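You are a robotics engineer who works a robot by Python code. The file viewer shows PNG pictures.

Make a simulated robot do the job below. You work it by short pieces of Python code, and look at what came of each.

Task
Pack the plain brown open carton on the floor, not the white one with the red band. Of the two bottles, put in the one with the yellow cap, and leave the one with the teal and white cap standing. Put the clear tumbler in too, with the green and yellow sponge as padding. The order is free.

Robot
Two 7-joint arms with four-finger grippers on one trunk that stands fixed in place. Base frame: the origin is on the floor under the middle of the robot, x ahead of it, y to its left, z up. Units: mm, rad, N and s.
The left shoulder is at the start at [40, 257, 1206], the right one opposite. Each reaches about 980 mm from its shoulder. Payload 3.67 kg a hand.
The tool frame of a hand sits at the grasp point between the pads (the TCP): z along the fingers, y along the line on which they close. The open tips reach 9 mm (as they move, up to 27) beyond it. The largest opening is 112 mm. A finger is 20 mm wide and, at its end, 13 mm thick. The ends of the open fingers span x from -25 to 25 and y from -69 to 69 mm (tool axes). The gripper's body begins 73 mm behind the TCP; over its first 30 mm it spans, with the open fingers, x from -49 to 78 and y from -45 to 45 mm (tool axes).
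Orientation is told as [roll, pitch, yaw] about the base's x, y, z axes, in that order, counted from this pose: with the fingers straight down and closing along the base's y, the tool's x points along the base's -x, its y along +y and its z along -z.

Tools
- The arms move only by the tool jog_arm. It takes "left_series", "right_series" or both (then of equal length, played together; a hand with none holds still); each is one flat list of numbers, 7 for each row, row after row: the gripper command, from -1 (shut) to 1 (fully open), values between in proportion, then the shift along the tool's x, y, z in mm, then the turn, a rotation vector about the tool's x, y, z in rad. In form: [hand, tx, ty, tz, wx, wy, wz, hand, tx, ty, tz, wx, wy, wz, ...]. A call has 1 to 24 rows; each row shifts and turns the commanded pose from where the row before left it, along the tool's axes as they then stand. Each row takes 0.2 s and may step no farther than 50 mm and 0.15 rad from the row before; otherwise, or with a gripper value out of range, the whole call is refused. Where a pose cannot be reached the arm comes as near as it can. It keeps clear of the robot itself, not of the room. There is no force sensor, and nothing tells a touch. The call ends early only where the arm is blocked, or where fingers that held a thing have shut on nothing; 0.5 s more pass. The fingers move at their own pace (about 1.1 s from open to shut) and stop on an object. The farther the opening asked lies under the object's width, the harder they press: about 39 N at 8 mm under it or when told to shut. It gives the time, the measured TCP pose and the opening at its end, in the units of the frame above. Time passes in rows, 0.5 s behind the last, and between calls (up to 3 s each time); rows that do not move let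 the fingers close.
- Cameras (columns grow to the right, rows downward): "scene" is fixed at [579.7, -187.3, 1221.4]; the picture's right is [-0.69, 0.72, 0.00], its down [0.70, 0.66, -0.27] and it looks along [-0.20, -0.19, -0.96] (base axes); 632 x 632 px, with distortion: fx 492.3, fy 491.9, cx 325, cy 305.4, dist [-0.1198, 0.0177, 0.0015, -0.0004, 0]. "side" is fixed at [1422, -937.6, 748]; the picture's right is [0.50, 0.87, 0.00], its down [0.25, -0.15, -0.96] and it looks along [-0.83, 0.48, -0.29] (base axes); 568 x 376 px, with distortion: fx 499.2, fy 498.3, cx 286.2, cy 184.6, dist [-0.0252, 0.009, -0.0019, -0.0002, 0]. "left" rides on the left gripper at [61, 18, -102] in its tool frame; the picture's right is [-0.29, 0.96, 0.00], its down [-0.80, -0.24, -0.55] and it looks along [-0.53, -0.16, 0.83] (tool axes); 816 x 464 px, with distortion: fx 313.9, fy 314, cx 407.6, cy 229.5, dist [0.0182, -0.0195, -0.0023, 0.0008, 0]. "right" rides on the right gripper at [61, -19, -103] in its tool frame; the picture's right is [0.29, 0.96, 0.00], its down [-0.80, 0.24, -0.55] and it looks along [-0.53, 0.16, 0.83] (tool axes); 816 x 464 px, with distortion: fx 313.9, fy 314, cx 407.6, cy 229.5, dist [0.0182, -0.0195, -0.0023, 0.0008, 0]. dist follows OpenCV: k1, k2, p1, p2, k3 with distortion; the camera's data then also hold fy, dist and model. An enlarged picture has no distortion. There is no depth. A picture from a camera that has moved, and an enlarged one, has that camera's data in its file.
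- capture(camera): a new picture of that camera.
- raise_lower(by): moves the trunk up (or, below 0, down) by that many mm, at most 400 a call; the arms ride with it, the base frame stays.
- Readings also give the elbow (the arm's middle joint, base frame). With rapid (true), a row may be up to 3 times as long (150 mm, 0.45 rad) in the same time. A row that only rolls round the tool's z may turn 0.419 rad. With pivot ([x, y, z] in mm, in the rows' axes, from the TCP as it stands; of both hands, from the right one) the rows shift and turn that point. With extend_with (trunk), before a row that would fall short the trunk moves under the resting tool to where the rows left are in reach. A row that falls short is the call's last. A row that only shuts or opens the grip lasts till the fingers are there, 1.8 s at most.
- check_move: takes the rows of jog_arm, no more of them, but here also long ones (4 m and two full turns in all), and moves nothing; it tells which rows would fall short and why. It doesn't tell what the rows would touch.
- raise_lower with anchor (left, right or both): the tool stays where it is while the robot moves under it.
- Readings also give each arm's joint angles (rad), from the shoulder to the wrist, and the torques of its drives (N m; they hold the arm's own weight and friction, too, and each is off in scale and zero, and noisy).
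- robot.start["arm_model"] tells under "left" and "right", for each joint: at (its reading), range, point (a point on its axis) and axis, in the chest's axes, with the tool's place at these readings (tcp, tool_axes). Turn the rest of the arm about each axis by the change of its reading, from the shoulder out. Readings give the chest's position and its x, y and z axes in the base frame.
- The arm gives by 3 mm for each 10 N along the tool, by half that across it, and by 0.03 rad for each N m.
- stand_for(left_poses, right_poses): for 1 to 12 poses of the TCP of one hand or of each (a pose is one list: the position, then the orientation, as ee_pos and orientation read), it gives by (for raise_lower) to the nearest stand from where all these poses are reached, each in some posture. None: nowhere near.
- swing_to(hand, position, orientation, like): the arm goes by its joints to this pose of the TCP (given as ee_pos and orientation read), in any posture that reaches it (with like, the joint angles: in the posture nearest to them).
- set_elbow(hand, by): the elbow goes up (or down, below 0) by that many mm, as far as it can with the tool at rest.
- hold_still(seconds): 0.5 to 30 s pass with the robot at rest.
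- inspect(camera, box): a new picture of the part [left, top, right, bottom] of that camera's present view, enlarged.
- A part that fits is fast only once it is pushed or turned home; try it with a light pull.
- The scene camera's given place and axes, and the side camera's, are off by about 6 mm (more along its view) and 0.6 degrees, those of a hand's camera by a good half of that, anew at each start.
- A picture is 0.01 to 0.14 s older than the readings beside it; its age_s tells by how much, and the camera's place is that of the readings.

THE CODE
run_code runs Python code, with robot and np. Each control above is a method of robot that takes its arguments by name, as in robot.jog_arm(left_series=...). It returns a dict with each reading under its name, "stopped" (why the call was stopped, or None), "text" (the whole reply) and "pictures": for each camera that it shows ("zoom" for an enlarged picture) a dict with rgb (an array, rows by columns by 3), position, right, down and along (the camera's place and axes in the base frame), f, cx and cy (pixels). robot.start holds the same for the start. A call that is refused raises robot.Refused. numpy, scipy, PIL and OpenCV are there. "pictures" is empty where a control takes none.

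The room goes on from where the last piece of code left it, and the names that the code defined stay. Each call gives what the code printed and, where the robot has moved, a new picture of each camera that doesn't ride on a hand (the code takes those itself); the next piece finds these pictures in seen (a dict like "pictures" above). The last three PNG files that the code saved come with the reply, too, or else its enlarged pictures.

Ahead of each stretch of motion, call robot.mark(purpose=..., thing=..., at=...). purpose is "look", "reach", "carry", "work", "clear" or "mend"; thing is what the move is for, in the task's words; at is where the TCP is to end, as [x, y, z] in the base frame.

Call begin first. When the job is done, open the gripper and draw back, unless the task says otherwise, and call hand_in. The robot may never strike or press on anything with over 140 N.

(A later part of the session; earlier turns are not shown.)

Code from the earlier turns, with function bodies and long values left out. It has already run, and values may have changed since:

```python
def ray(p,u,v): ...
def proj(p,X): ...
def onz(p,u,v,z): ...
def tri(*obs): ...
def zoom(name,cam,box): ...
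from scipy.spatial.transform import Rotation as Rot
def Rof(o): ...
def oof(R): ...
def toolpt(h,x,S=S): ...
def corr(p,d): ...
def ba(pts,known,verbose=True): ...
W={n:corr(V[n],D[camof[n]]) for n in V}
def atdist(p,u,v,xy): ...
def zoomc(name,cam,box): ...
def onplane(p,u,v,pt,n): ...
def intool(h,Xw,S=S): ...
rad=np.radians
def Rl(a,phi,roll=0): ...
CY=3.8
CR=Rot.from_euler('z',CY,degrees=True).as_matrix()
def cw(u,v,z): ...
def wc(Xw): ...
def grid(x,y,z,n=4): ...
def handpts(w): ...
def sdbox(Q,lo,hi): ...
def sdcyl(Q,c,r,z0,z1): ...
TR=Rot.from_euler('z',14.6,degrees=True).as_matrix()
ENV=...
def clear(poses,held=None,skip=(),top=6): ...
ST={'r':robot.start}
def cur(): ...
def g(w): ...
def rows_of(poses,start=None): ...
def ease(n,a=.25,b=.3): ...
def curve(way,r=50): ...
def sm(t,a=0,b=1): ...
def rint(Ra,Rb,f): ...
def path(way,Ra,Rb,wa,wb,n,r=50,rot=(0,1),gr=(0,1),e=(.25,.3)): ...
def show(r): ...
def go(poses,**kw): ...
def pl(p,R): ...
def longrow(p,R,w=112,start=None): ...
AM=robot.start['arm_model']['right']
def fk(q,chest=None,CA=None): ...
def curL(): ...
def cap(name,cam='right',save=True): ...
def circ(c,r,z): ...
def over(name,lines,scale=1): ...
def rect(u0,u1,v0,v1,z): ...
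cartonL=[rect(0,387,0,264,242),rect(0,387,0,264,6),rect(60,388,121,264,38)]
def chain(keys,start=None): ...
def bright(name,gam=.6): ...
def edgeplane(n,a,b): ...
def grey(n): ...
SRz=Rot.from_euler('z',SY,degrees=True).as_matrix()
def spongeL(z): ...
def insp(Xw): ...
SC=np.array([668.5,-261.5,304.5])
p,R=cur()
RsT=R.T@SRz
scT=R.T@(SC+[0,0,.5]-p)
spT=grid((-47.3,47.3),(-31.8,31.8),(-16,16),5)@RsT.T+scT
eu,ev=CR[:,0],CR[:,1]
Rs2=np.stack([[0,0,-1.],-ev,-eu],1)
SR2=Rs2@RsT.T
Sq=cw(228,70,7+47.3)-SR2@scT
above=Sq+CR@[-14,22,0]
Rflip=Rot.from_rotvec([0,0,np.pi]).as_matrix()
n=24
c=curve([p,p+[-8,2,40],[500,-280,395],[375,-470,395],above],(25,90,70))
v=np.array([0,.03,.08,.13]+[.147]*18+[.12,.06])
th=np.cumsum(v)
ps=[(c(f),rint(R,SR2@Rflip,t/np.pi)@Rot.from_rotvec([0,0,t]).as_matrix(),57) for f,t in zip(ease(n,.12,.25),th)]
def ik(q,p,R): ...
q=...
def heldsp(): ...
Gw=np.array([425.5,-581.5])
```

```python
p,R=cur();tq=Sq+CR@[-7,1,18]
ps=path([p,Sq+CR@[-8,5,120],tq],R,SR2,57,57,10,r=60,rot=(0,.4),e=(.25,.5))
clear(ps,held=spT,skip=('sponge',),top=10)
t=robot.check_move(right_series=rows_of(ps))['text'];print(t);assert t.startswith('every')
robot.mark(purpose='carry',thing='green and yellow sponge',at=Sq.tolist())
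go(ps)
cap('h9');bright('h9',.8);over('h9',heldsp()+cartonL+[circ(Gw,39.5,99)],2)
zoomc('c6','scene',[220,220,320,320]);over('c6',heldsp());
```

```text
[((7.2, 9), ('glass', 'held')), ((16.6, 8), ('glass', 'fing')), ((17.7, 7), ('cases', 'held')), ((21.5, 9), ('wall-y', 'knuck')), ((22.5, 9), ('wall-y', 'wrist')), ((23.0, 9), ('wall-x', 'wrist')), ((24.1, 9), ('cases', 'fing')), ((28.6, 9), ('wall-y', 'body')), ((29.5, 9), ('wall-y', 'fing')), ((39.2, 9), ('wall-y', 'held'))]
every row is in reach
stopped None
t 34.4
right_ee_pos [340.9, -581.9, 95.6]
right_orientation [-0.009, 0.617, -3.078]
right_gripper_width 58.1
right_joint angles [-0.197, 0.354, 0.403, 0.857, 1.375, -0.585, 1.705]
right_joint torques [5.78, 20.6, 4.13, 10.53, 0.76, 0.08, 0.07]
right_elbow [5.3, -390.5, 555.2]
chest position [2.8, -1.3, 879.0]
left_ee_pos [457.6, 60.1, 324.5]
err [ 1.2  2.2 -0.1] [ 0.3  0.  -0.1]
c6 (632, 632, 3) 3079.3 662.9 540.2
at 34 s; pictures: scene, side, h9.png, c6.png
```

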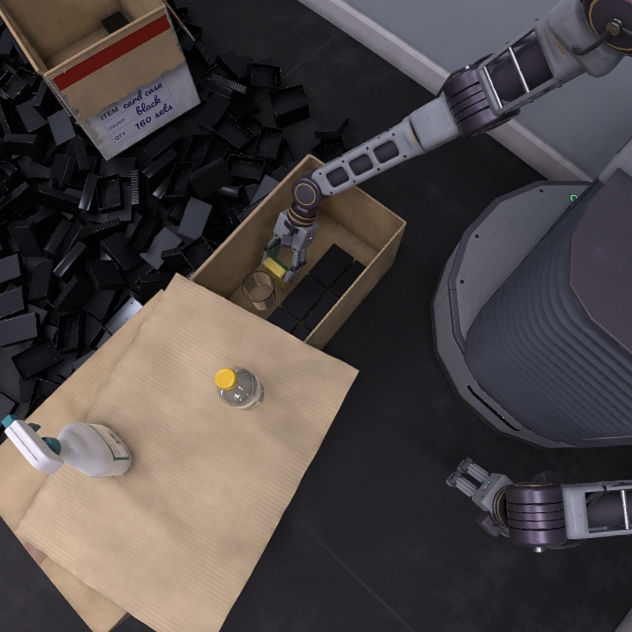

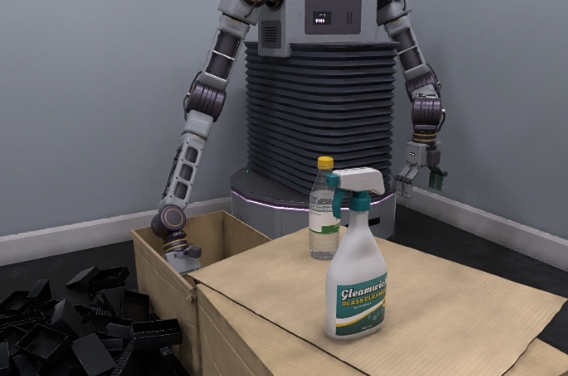

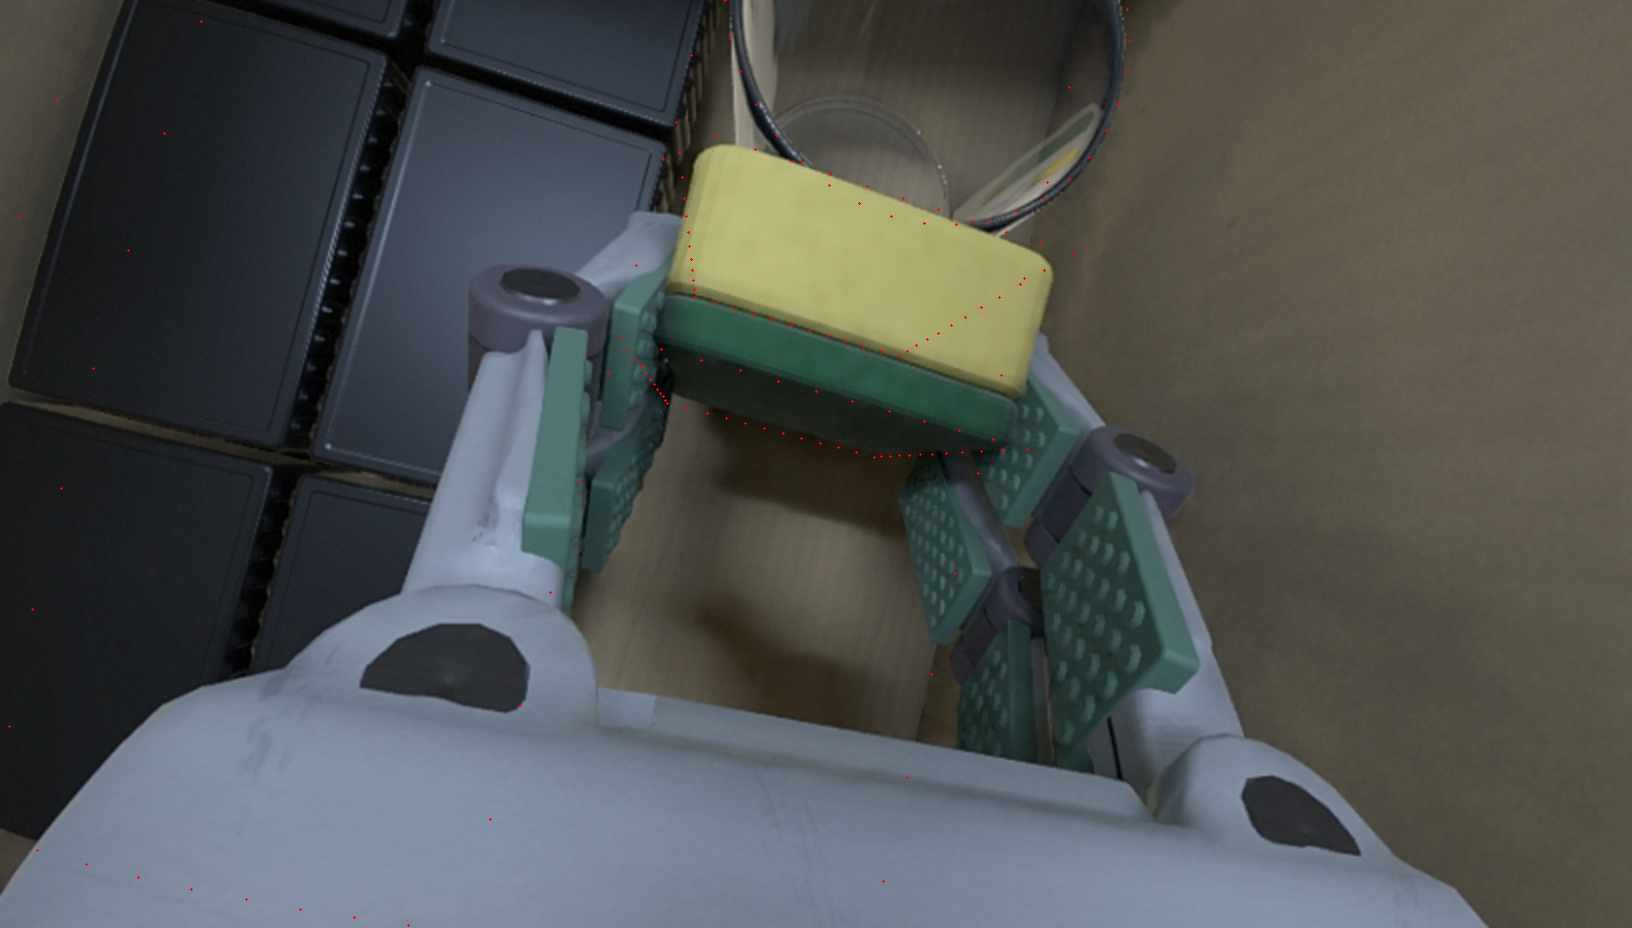

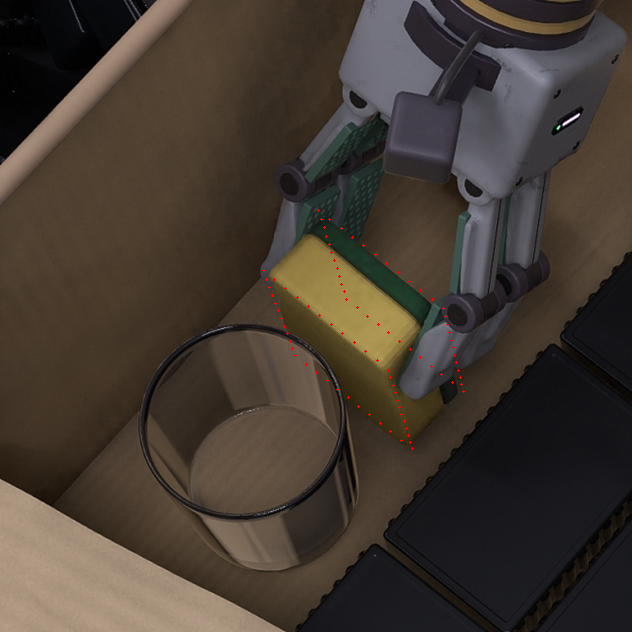

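```python
p,R=cur();tq=Sq+CR@[1,-1,-1.2]
ps=path([p,tq+[0,0,7],tq],R,SR2,57,57,5,r=6,e=(.2,.7))
robot.mark(purpose='carry',thing='green and yellow sponge',at=tq.tolist())
go(ps)
cap('h10');bright('h10',.7);over('h10',heldsp()+[circ(Gw,39.5,99)],2)
zoomc('c7','scene',[220,220,320,320]);
```

```text
stopped None
t 35.8
right_ee_pos [348.5, -588.4, 78.0]
right_orientation [-0.001, 0.621, -3.072]
right_gripper_width 58.1
right_joint angles [-0.087, 0.358, 0.433, 0.675, 1.442, -0.586, 1.536]
right_joint torques [7.82, 20.28, 3.76, 10.01, 0.97, -0.1, 0.02]
right_elbow [38.8, -391.3, 554.8]
chest position [2.9, -1.3, 879.0]
left_ee_pos [457.6, 60.0, 324.5]
err [ 0.6 -2.8  1.5] [-0.1 -0.2  0. ]
c7 (632, 632, 3) 3079.3 662.9 540.2
at 36 s; pictures: scene, side, h10.png, c7.png
```

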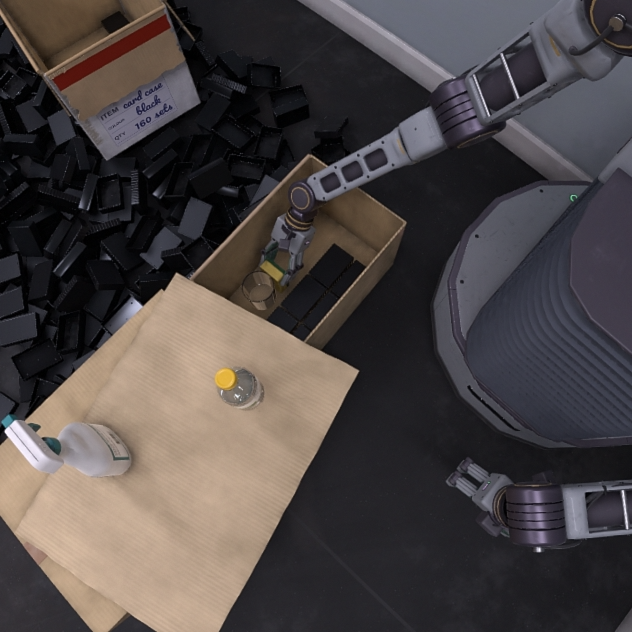

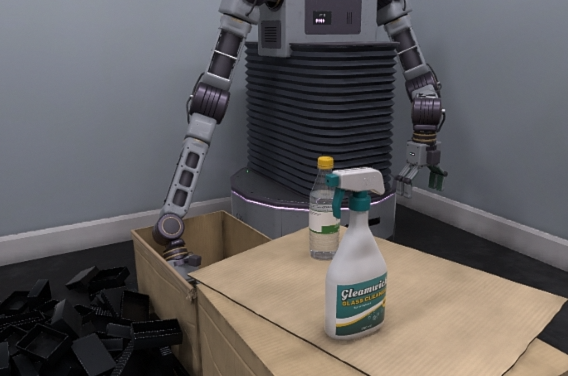

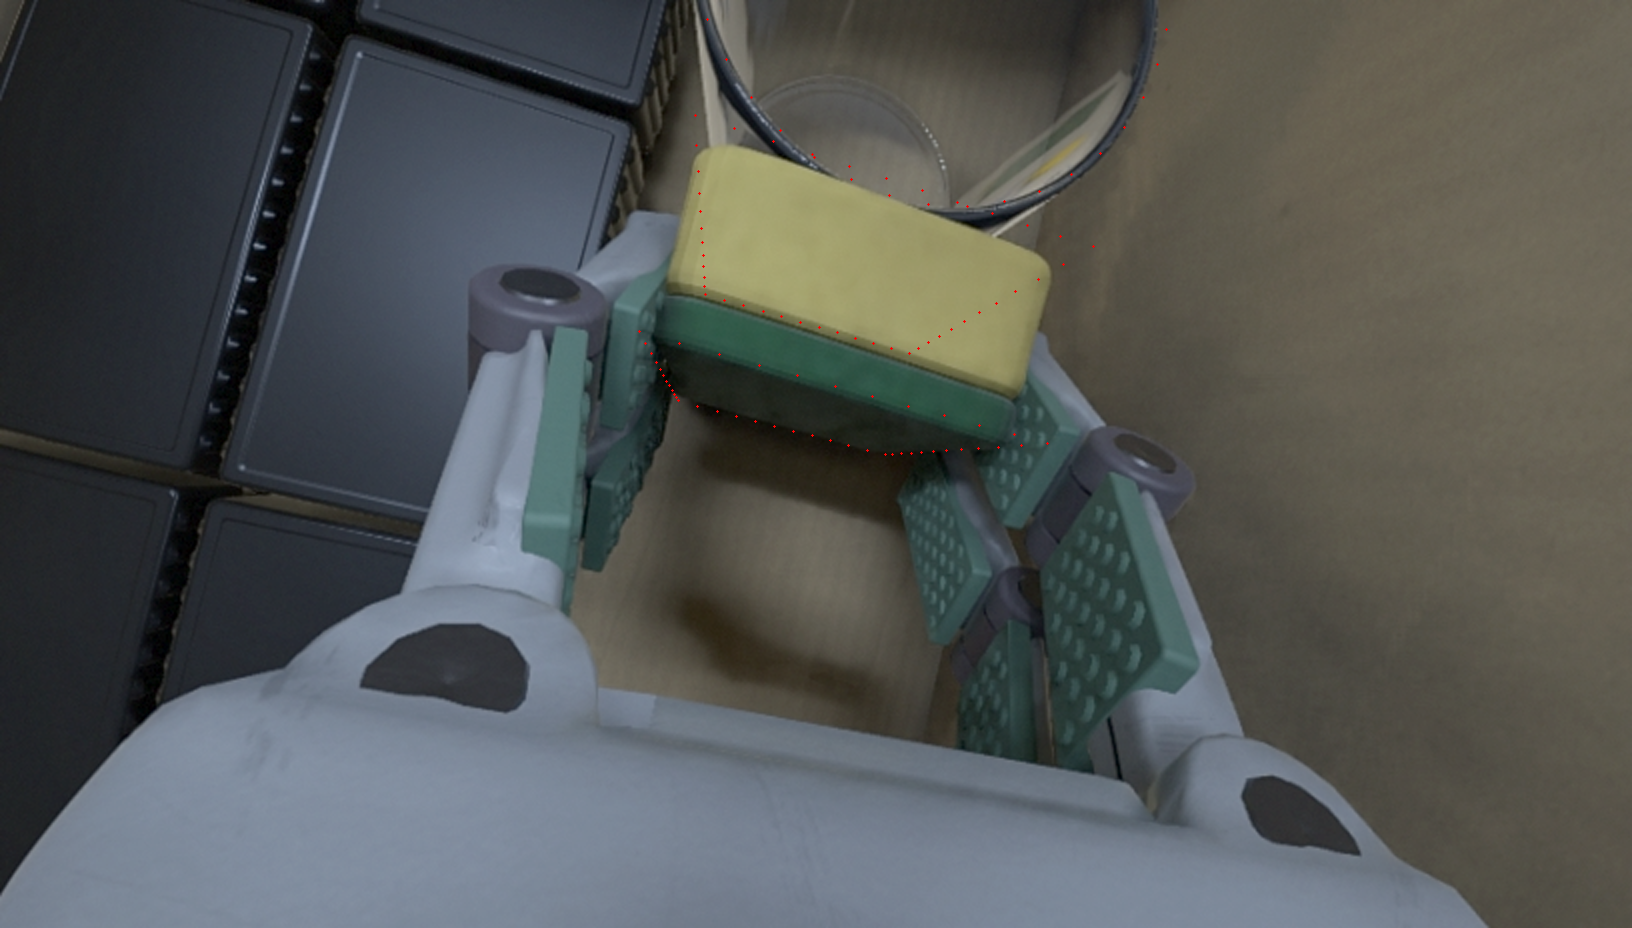

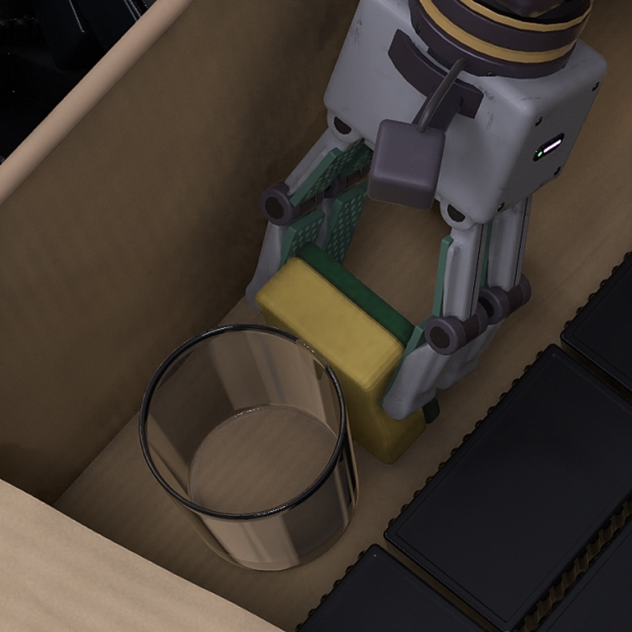

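```python
p,R=cur();p1=p-[0,0,.7];up=p+CR@[0,30,200]
ps=[(p1,R,63),(p1,R,76)]+path([p1,p1+CR@[-10,0,75],up],R,R,76,76,8,r=25,e=(.5,.25))
ENV['sponge']=lambda Q:sdbox(wc(Q),[213,34.5,6],[245,98.5,101])
clear(ps[1:])
t=robot.check_move(right_series=rows_of(ps))['text'];print(t);assert t.startswith('every')
robot.mark(purpose='clear',thing='green and yellow sponge',at=up.tolist())
go(ps)
cap('h11');bright('h11',.7);over('h11',[circ(Gw,39.5,99)],2)
zoomc('c8','scene',[220,220,320,320]);
```

```text
[((5.9, 2), ('sponge', 'fing')), ((7.2, 3), ('wall-y', 'knuck')), ((7.8, 0), ('cases', 'fing')), ((12.2, 0), ('wall-y', 'wrist')), ((13.6, 0), ('sponge', 'knuck')), ((15.2, 3), ('wall-y', 'fing'))]
every row is in reach
stopped None
t 38.6
right_ee_pos [344.5, -557.6, 276.1]
right_orientation [-0.003, 0.618, -3.072]
right_gripper_width 75.9
right_joint angles [-0.616, 0.398, 0.459, 1.674, 0.998, -0.74, 2.456]
right_joint torques [1.08, 16.34, 8.3, 12.07, 0.73, 0.37, -0.04]
right_elbow [-120.1, -408.5, 601.7]
chest position [2.5, -1.3, 879.3]
left_ee_pos [457.7, 59.9, 324.5]
err [-2.   0.9 -1.9] [0.1 0.2 0.1]
c8 (632, 632, 3) 3079.3 662.9 540.2
at 39 s; pictures: scene, side, h11.png, c8.png
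```

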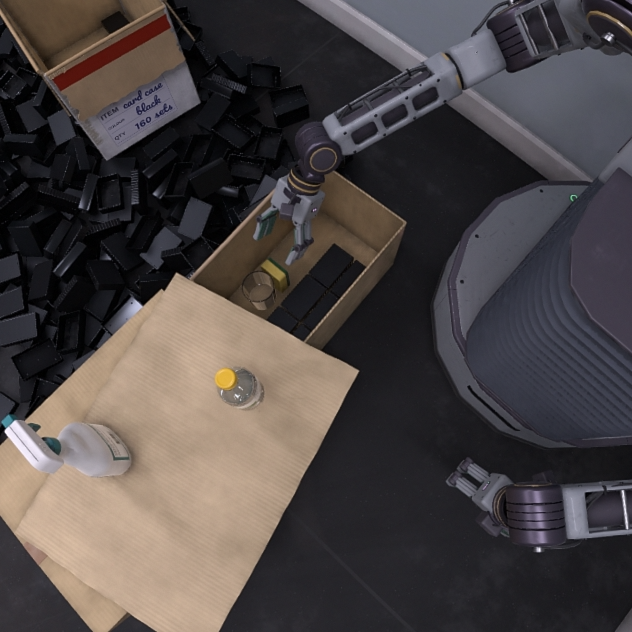

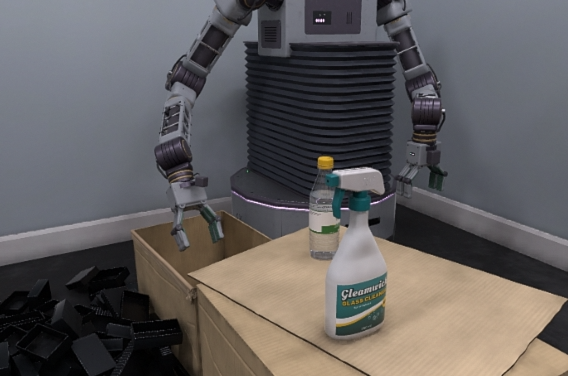

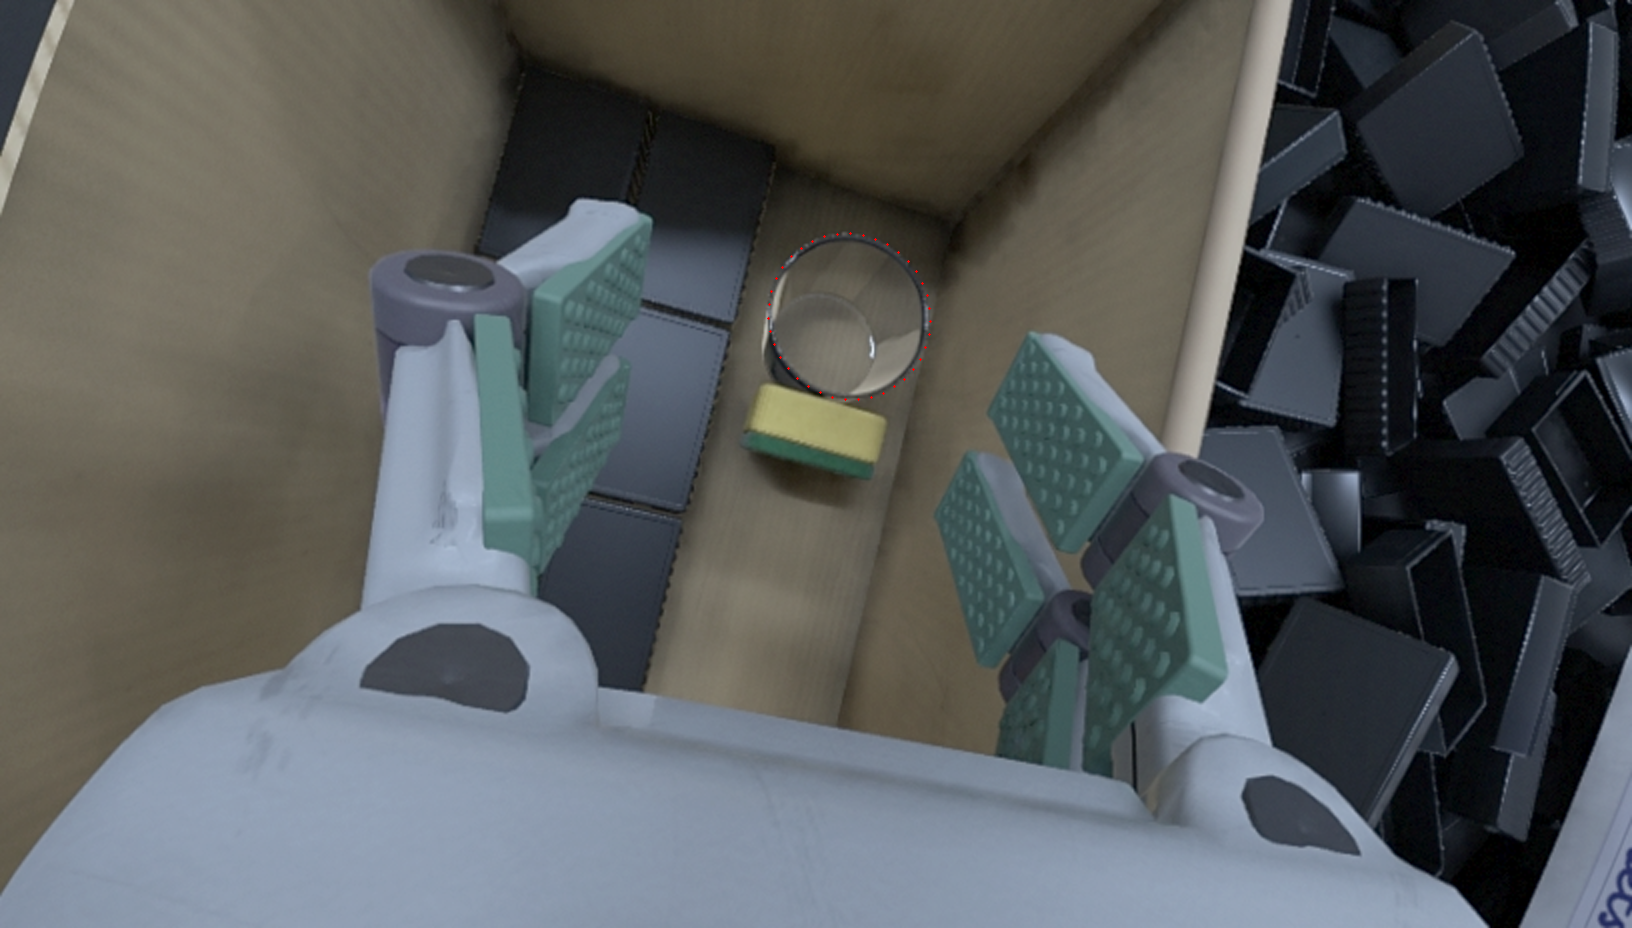

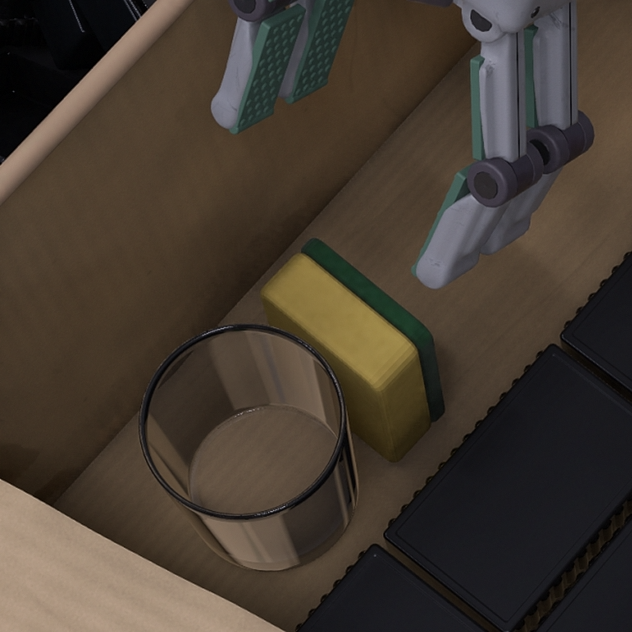

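```python
print('sponge top h11',[wc(onz(W['h11'],u/2,v/2,100)) for u,v in [(762,382),(888,417),(872,480),(741,444)]])
print('glass h11',[wc(onz(W['h11'],u/2,v/2,99)) for u,v in [(828,396),(872,237),(771,295),(925,340)]])
print('sponge top c8',[wc(onz(W['c8'],u,v,100)) for u,v in [(259,292),(314,236),(434,335),(380,394)]], wc(onz(W['c8'],308,345,99)))
BR=Rl(0,90+CY);Bp=np.array([614.5,-376,505.])
p,R=cur();ps=path([p,[400,-515,450],[540,-420,570],Bp+[0,0,48]],R,BR,76,62,17,r=(100,80),e=(.15,.3))
clear(ps);t=robot.check_move(right_series=rows_of(ps))['text'];print(t);assert t.startswith('every')
t=chain([(q[0],q[1]) for q in ps[::4]]+[(Bp,BR),(Bp+[0,0,40],BR),(cw(170,70,545),BR),(cw(180,68,220),BR)]);assert t.startswith('every')
robot.mark(purpose='reach',thing='bottle with the yellow cap',at=Bp.tolist())
go(ps)
cap('h12');over('h12',[circ(Bp,15.5,504),circ(Bp,16,487),circ(Bp,32,420)],2)
zoomc('t6','side',[270,90,380,220]);p,R=cur();over('t6',[circ(Bp,15.5,504),[p,p+R[:,2]*60]],2)
```

```text
sponge top h11 [array([242.3, 101.2, 100. ]), array([241.8,  38.7, 100. ]), array([210.5,  39.1, 100. ]), array([211.9, 103.7, 100. ])]
glass h11 [array([244.2,  69.3,  99. ]), array([323.7,  66.9,  99. ]), array([283.1, 106.9,  99. ]), array([282.9,  29.5,  99. ])]
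sponge top c8 [array([242.,  39., 100.]), array([210.9,  40.1, 100. ]), array([212.4, 103.2, 100. ]), array([243.8, 102.9, 100. ])] [246.1  67.9  99. ]
[((28.0, 14), ('bottle', 'fing')), ((48.3, 0), ('wall-y', 'fing')), ((56.1, 0), ('wall-y', 'knuck')), ((68.6, 15), ('bottle', 'knuck')), ((99.9, 0), ('wall-y', 'body')), ((114.2, 0), ('wall+y', 'knuck'))]
every row is in reach
every row is in reach
stopped None
t 42.8
right_ee_pos [616.0, -376.3, 553.3]
right_orientation [0.0, -0.001, -1.507]
right_gripper_width 64.1
right_joint angles [0.709, 0.745, -0.534, 1.501, 0.927, -1.829, 1.85]
right_joint torques [31.28, 11.08, 10.69, 8.87, -0.05, -0.05, -0.06]
right_elbow [240.4, -482.2, 696.4]
chest position [4.0, -0.9, 881.6]
left_ee_pos [457.6, 60.0, 324.5]
err [ 1.5 -0.3  0.3] [-0.1 -0.  -0.1]
t6 (377, 568, 3) 1441.8 171.7 273.7
at 43 s; pictures: scene, side, h12.png, t6.png
```

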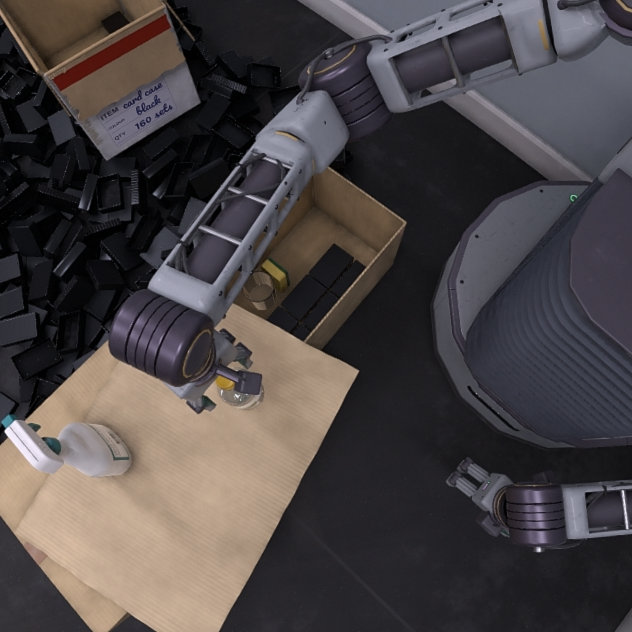

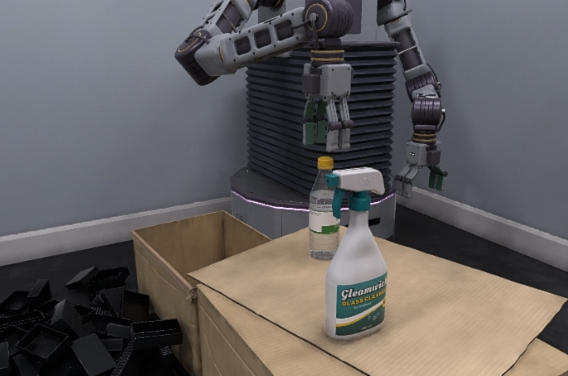

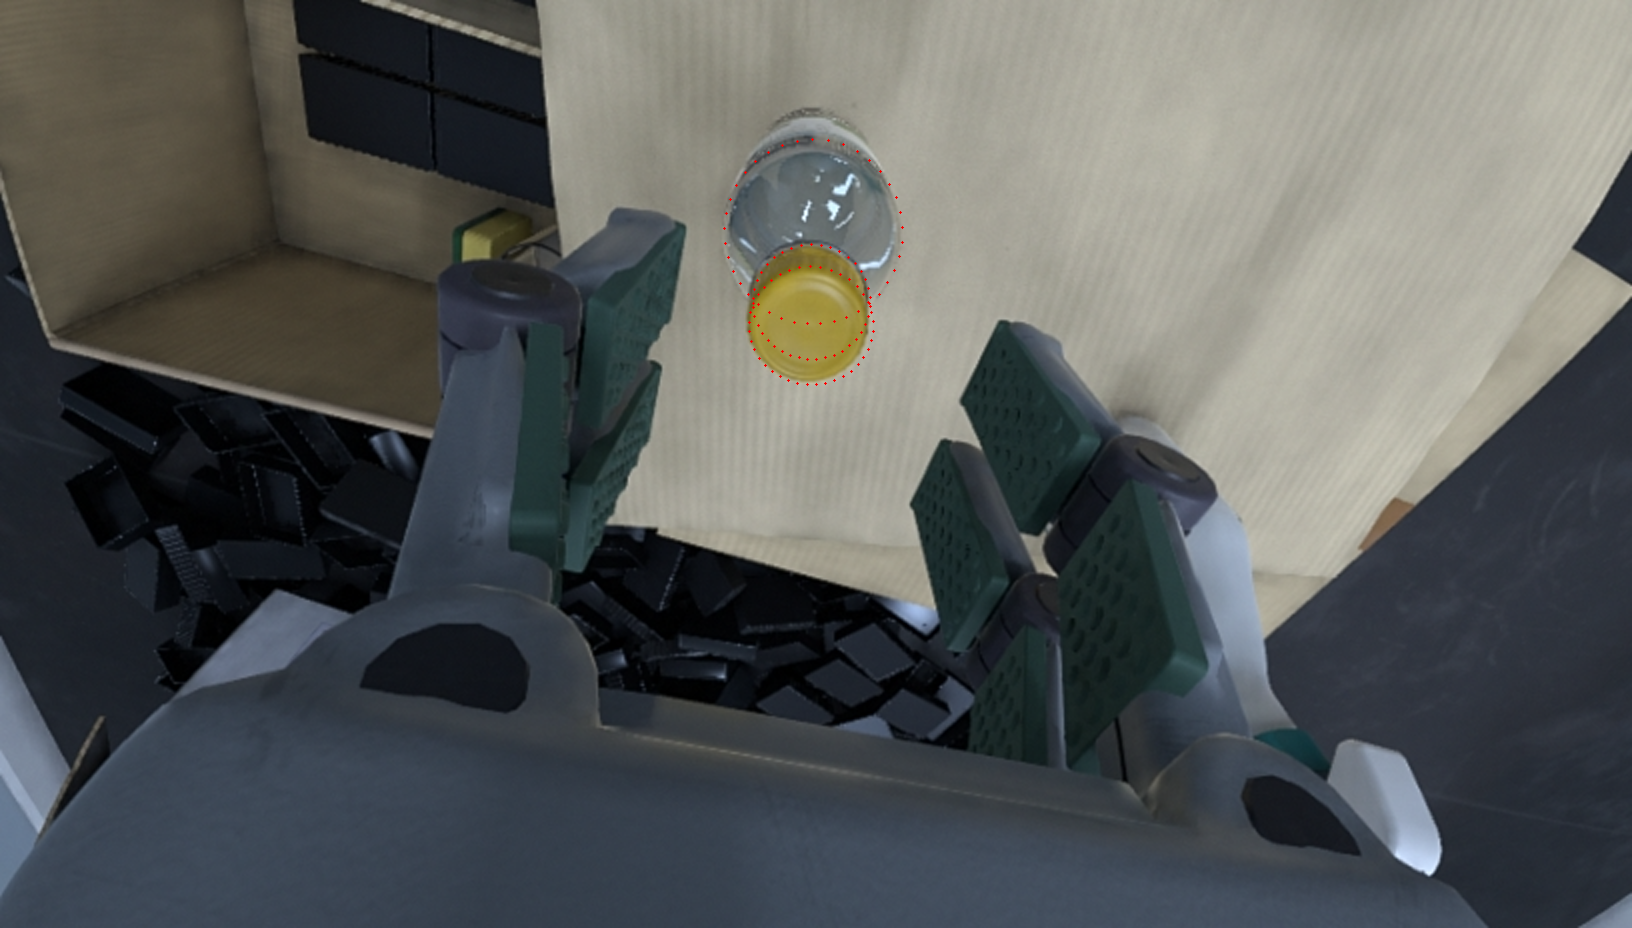

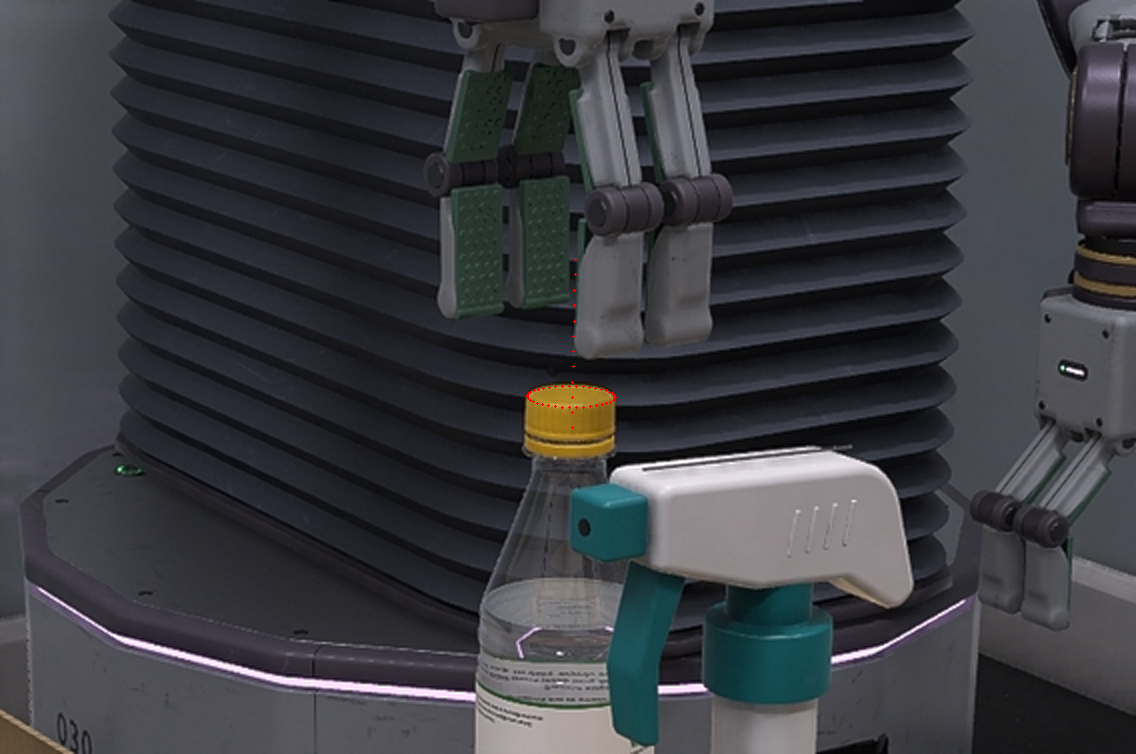

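```python
Bp=np.array([614.5,-376,504.])
p,R=cur();ps=path([p,Bp],R,BR,62,50,5,e=(.3,.6))
robot.mark(purpose='reach',thing='bottle with the yellow cap',at=Bp.tolist())
go(ps+[(Bp,BR,18)])
cap('h13');over('h13',[circ(Bp,15.5,504),circ(Bp,32,420)],2)
zoomc('t7','side',[270,130,380,270]);over('t7',[circ(Bp,31,292)],2)
```

```text
stopped None
t 45.2
right_ee_pos [614.5, -375.5, 503.4]
right_orientation [-0.002, -0.006, -1.507]
right_gripper_width 29.9
right_joint angles [0.653, 0.728, -0.553, 1.464, 0.888, -1.744, 1.834]
right_joint torques [31.3, 12.77, 11.69, 10.62, 0.1, -0.04, 0.03]
right_elbow [229.1, -477.6, 681.9]
chest position [4.2, -1.0, 881.6]
left_ee_pos [457.7, 60.0, 324.4]
err [ 0.   0.5 -0.6] [-0.4  0.1 -0.1]
t7 (377, 568, 3) 1337.7 179.6 146.5
at 45 s; pictures: scene, side, h13.png, t7.png
```

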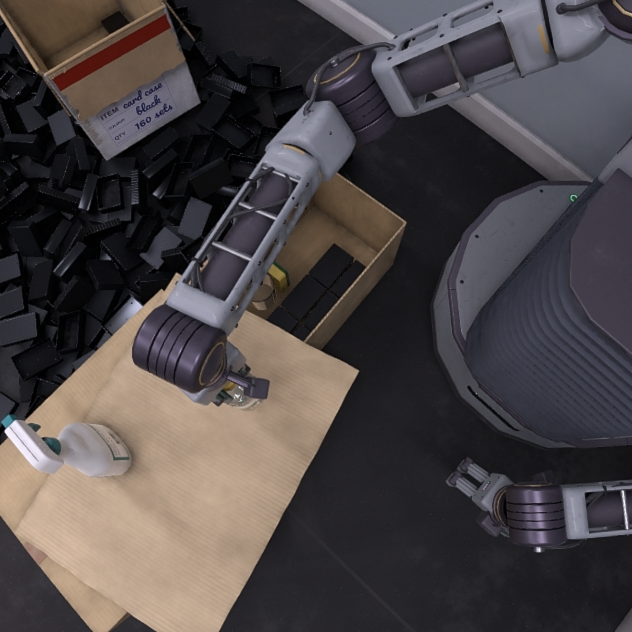

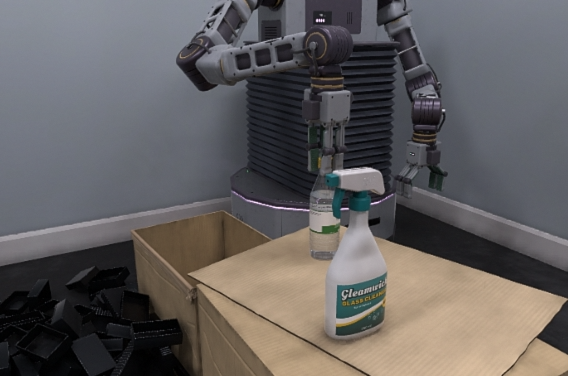

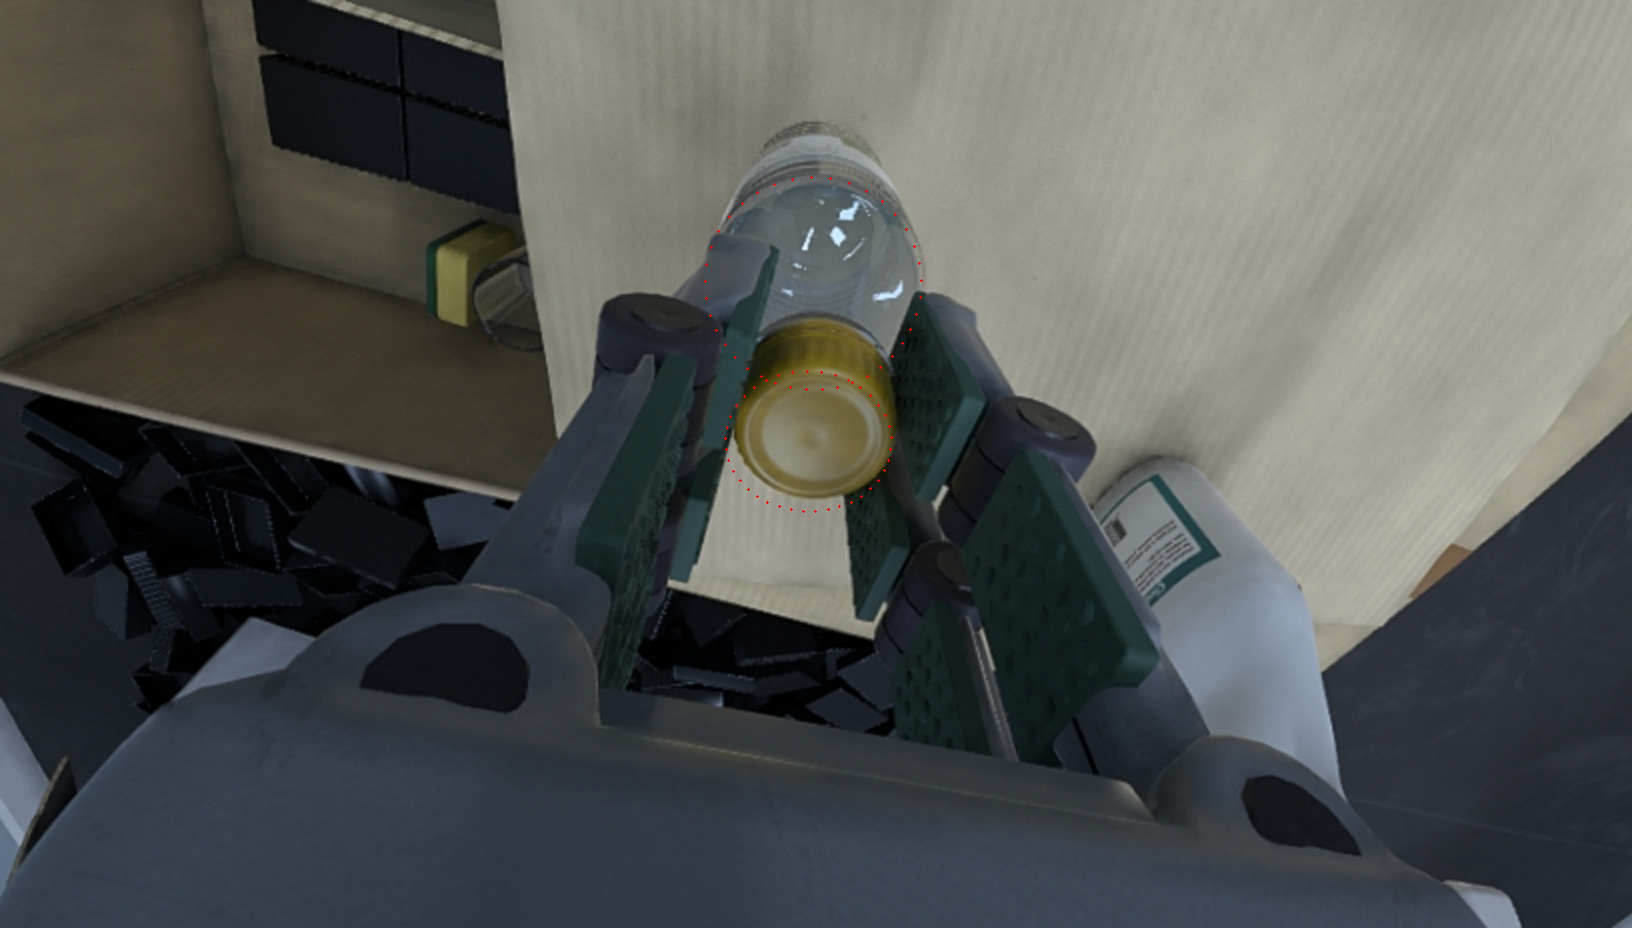

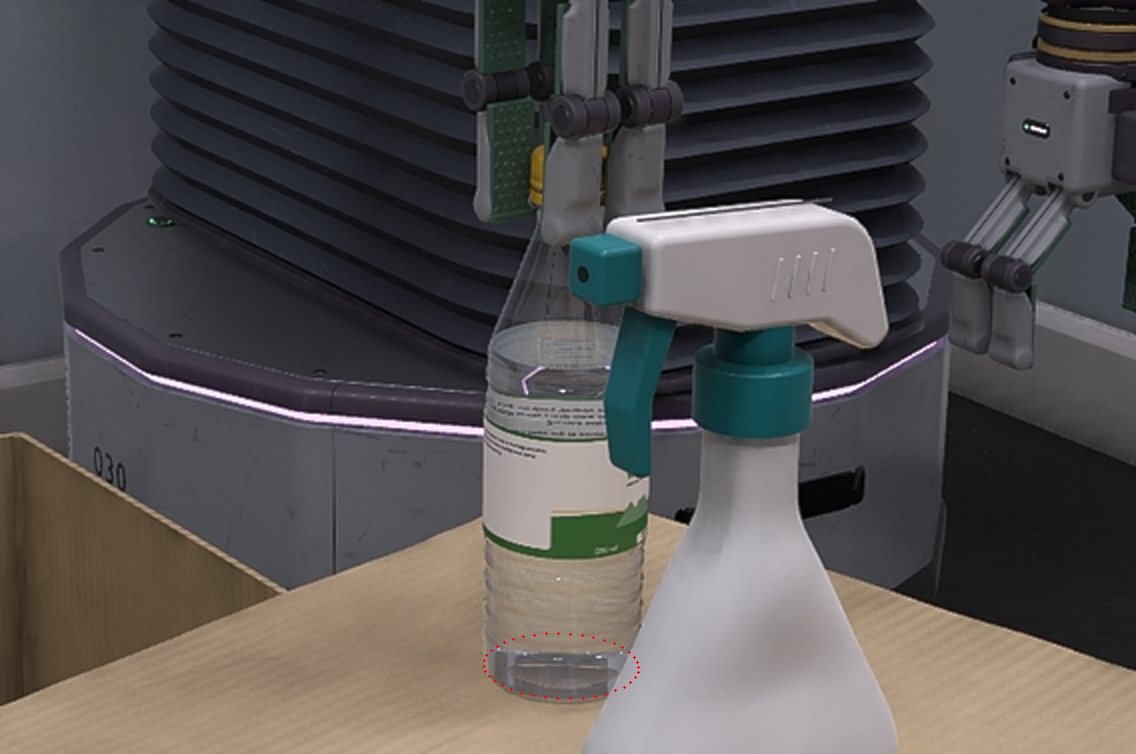

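```python
p,R=cur();Bc=np.array([614.5,-375.5])
botT=(np.vstack([circ(Bc,32,z) for z in (288.5,320,350,385,425)])-p)@R;bbT=R.T@(np.array([*Bc,288.5])-p);BR2=R.copy()
Bq=cw(182,70,7)-BR2@bbT;print(Bq)
ENV['sponge']=lambda Q:sdbox(wc(Q),[211.5,39,6],[242.5,103,101])
tq=Bq+CR@[-14,0,16];a=Bq+CR@[-22,4,0];a[2]=p[2]+42
ps=path([p,p+[0,0,42],a,tq],R,BR2,18,18,24,r=(35,90),e=(.25,.35))
clear(ps[3:],held=botT,skip=('bottle',),top=8)
t=robot.check_move(right_series=rows_of(ps))['text'];print(t);assert t.startswith('every')
robot.mark(purpose='carry',thing='bottle with the yellow cap',at=Bq.tolist())
go(ps)
p,R=cur();Lb=botT@R.T+p;print(wc(p+R@bbT))
cap('h14');bright('h14',.7);over('h14',[Lb[:40],Lb[120:160],rect(211.5,242.5,39,103,100),rect(0,387,0,264,7)],2)
zoomc('c9','scene',[220,200,340,320]);over('c9',[Lb[:40]])
```

```text
[ 323.5 -586.4  221.9]
[((11.6, 20), ('sponge', 'held')), ((18.9, 18), ('cases', 'held')), ((38.0, 20), ('wall-y', 'held')), ((41.2, 0), ('table', 'held')), ((43.3, 20), ('wall-y', 'knuck')), ((44.2, 20), ('glass', 'held')), ((44.8, 20), ('wall-y', 'fing')), ((79.9, 20), ('wall-y', 'body'))]
every row is in reach
stopped None
t 51.1
right_ee_pos [310.6, -586.0, 237.4]
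right_orientation [0.001, 0.002, -1.504]
right_gripper_width 29.9
right_joint angles [-0.442, 0.757, 0.136, 1.485, 0.822, -1.164, 1.333]
right_joint torques [8.83, 23.96, 10.45, 9.82, -0.01, -0.08, -0.1]
right_elbow [-39.5, -501.9, 640.1]
chest position [2.9, -1.6, 879.4]
left_ee_pos [457.7, 60.0, 324.5]
err [ 1.1  1.3 -0.5] [ 0.5 -0.1  0.2]
[169.8  73.   22.5]
c9 (632, 632, 3) 2561.8 553.0 555.6
at 51 s; pictures: scene, side, h14.png, c9.png
```

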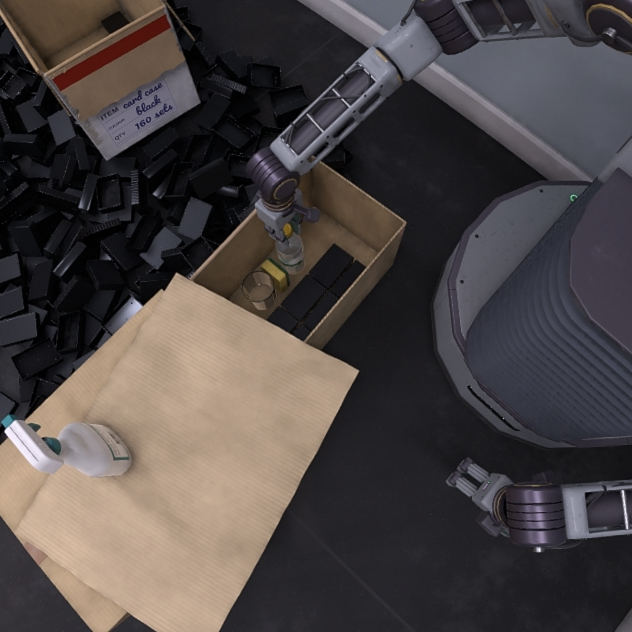

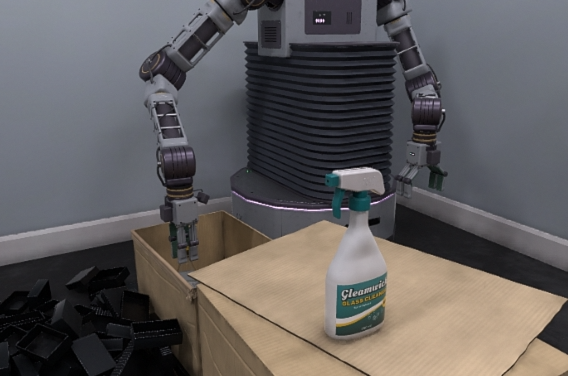

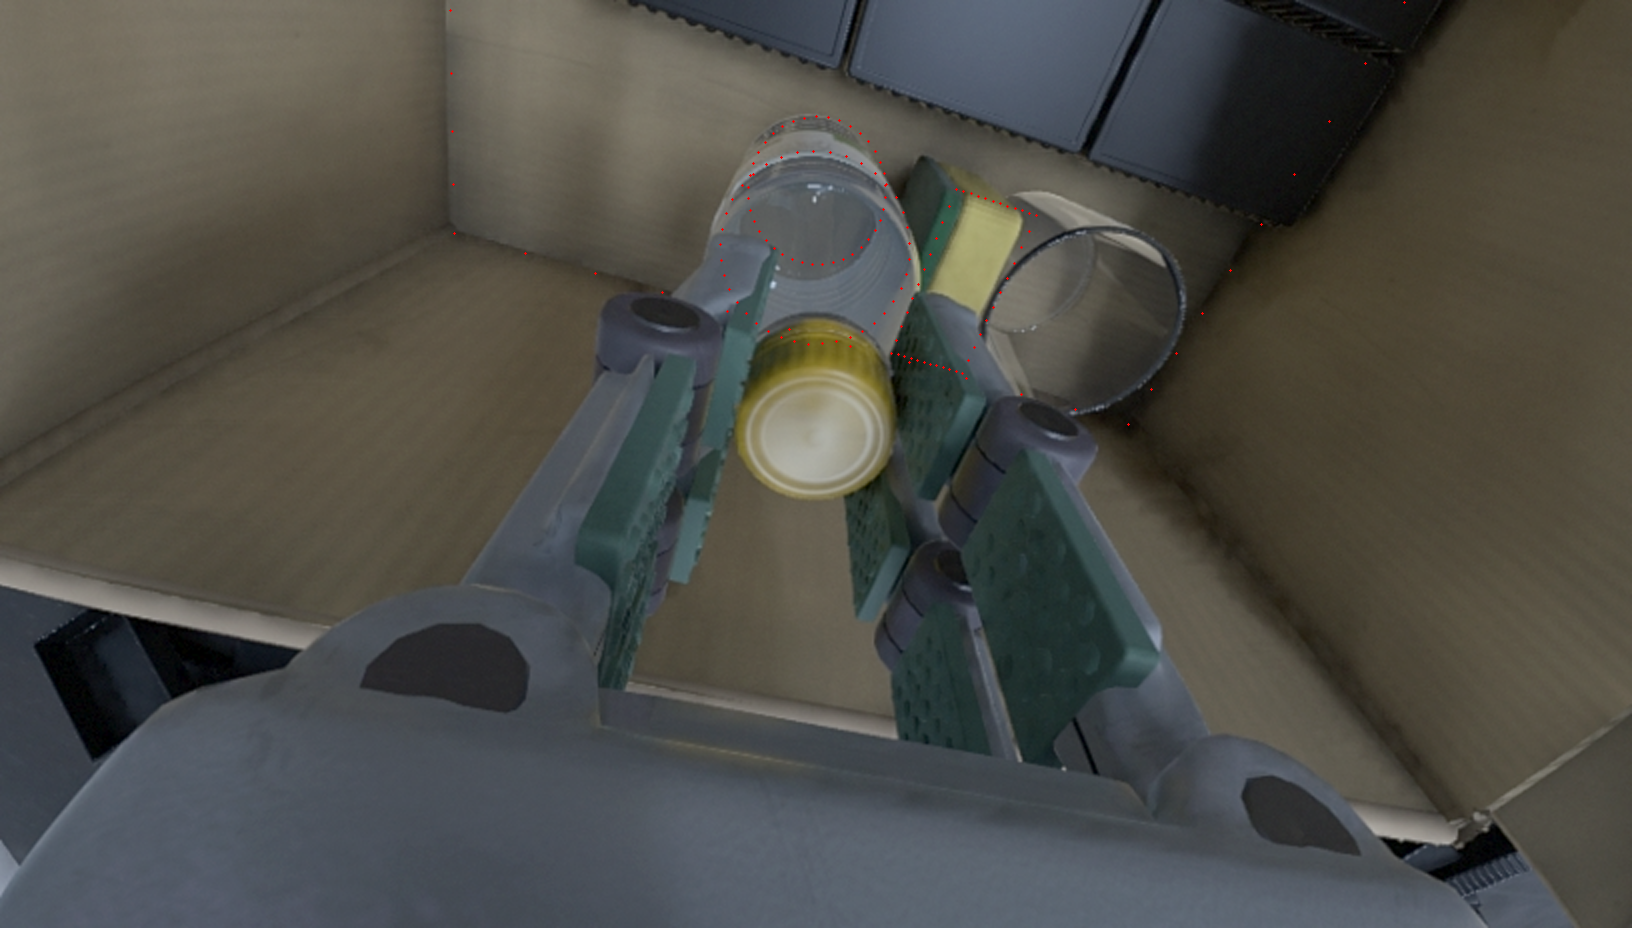

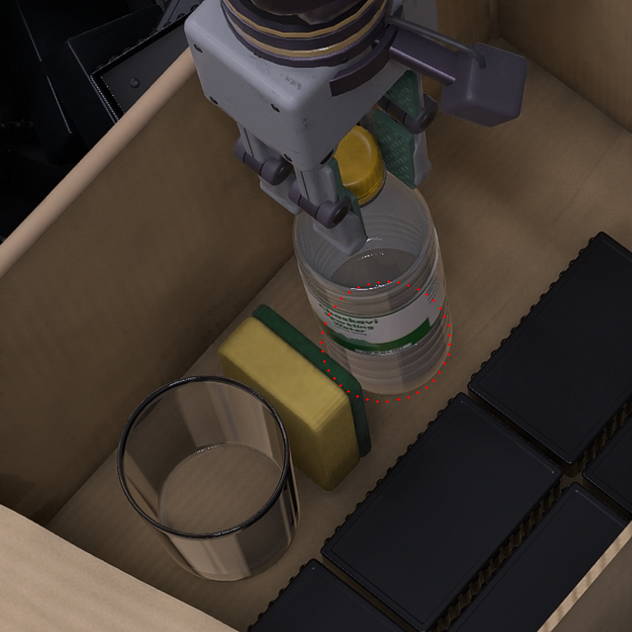

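```python
p,R=cur();tq=p+CR@[14,-2,0];tq[2]=221.0
R2=Rot.from_rotvec(CR@[rad(-.5),rad(-.4),0]).as_matrix()@R
tq=tq-CR@[.8,-1,0]
ps=path([p,tq+[0,0,6],tq],R,R2,18,18,7,r=5,e=(.2,.8))
robot.mark(purpose='carry',thing='bottle with the yellow cap',at=tq.tolist())
go(ps)
p,R=cur();Lb=botT@R.T+p;print(wc(p+R@bbT))
cap('h15');bright('h15',.7);over('h15',[Lb[:40]],2)
zoomc('c10','scene',[220,200,340,320]);
```

```text
stopped None
t 52.8
right_ee_pos [324.6, -587.1, 220.9]
right_orientation [0.007, -0.009, -1.505]
right_gripper_width 29.9
right_joint angles [-0.372, 0.738, 0.091, 1.417, 0.794, -1.14, 1.323]
right_joint torques [9.36, 24.65, 10.39, 10.44, -0.14, 0.05, 0.0]
right_elbow [-25.2, -494.9, 627.9]
chest position [3.0, -1.5, 879.4]
left_ee_pos [457.7, 60.0, 324.5]
err [ 0.8 -1.  -0.1] [-0.1  0.  -0.1]
[185.   68.6   6. ]
c10 (632, 632, 3) 2561.8 553.0 555.6
at 54 s; pictures: scene, side, h15.png, c10.png
```

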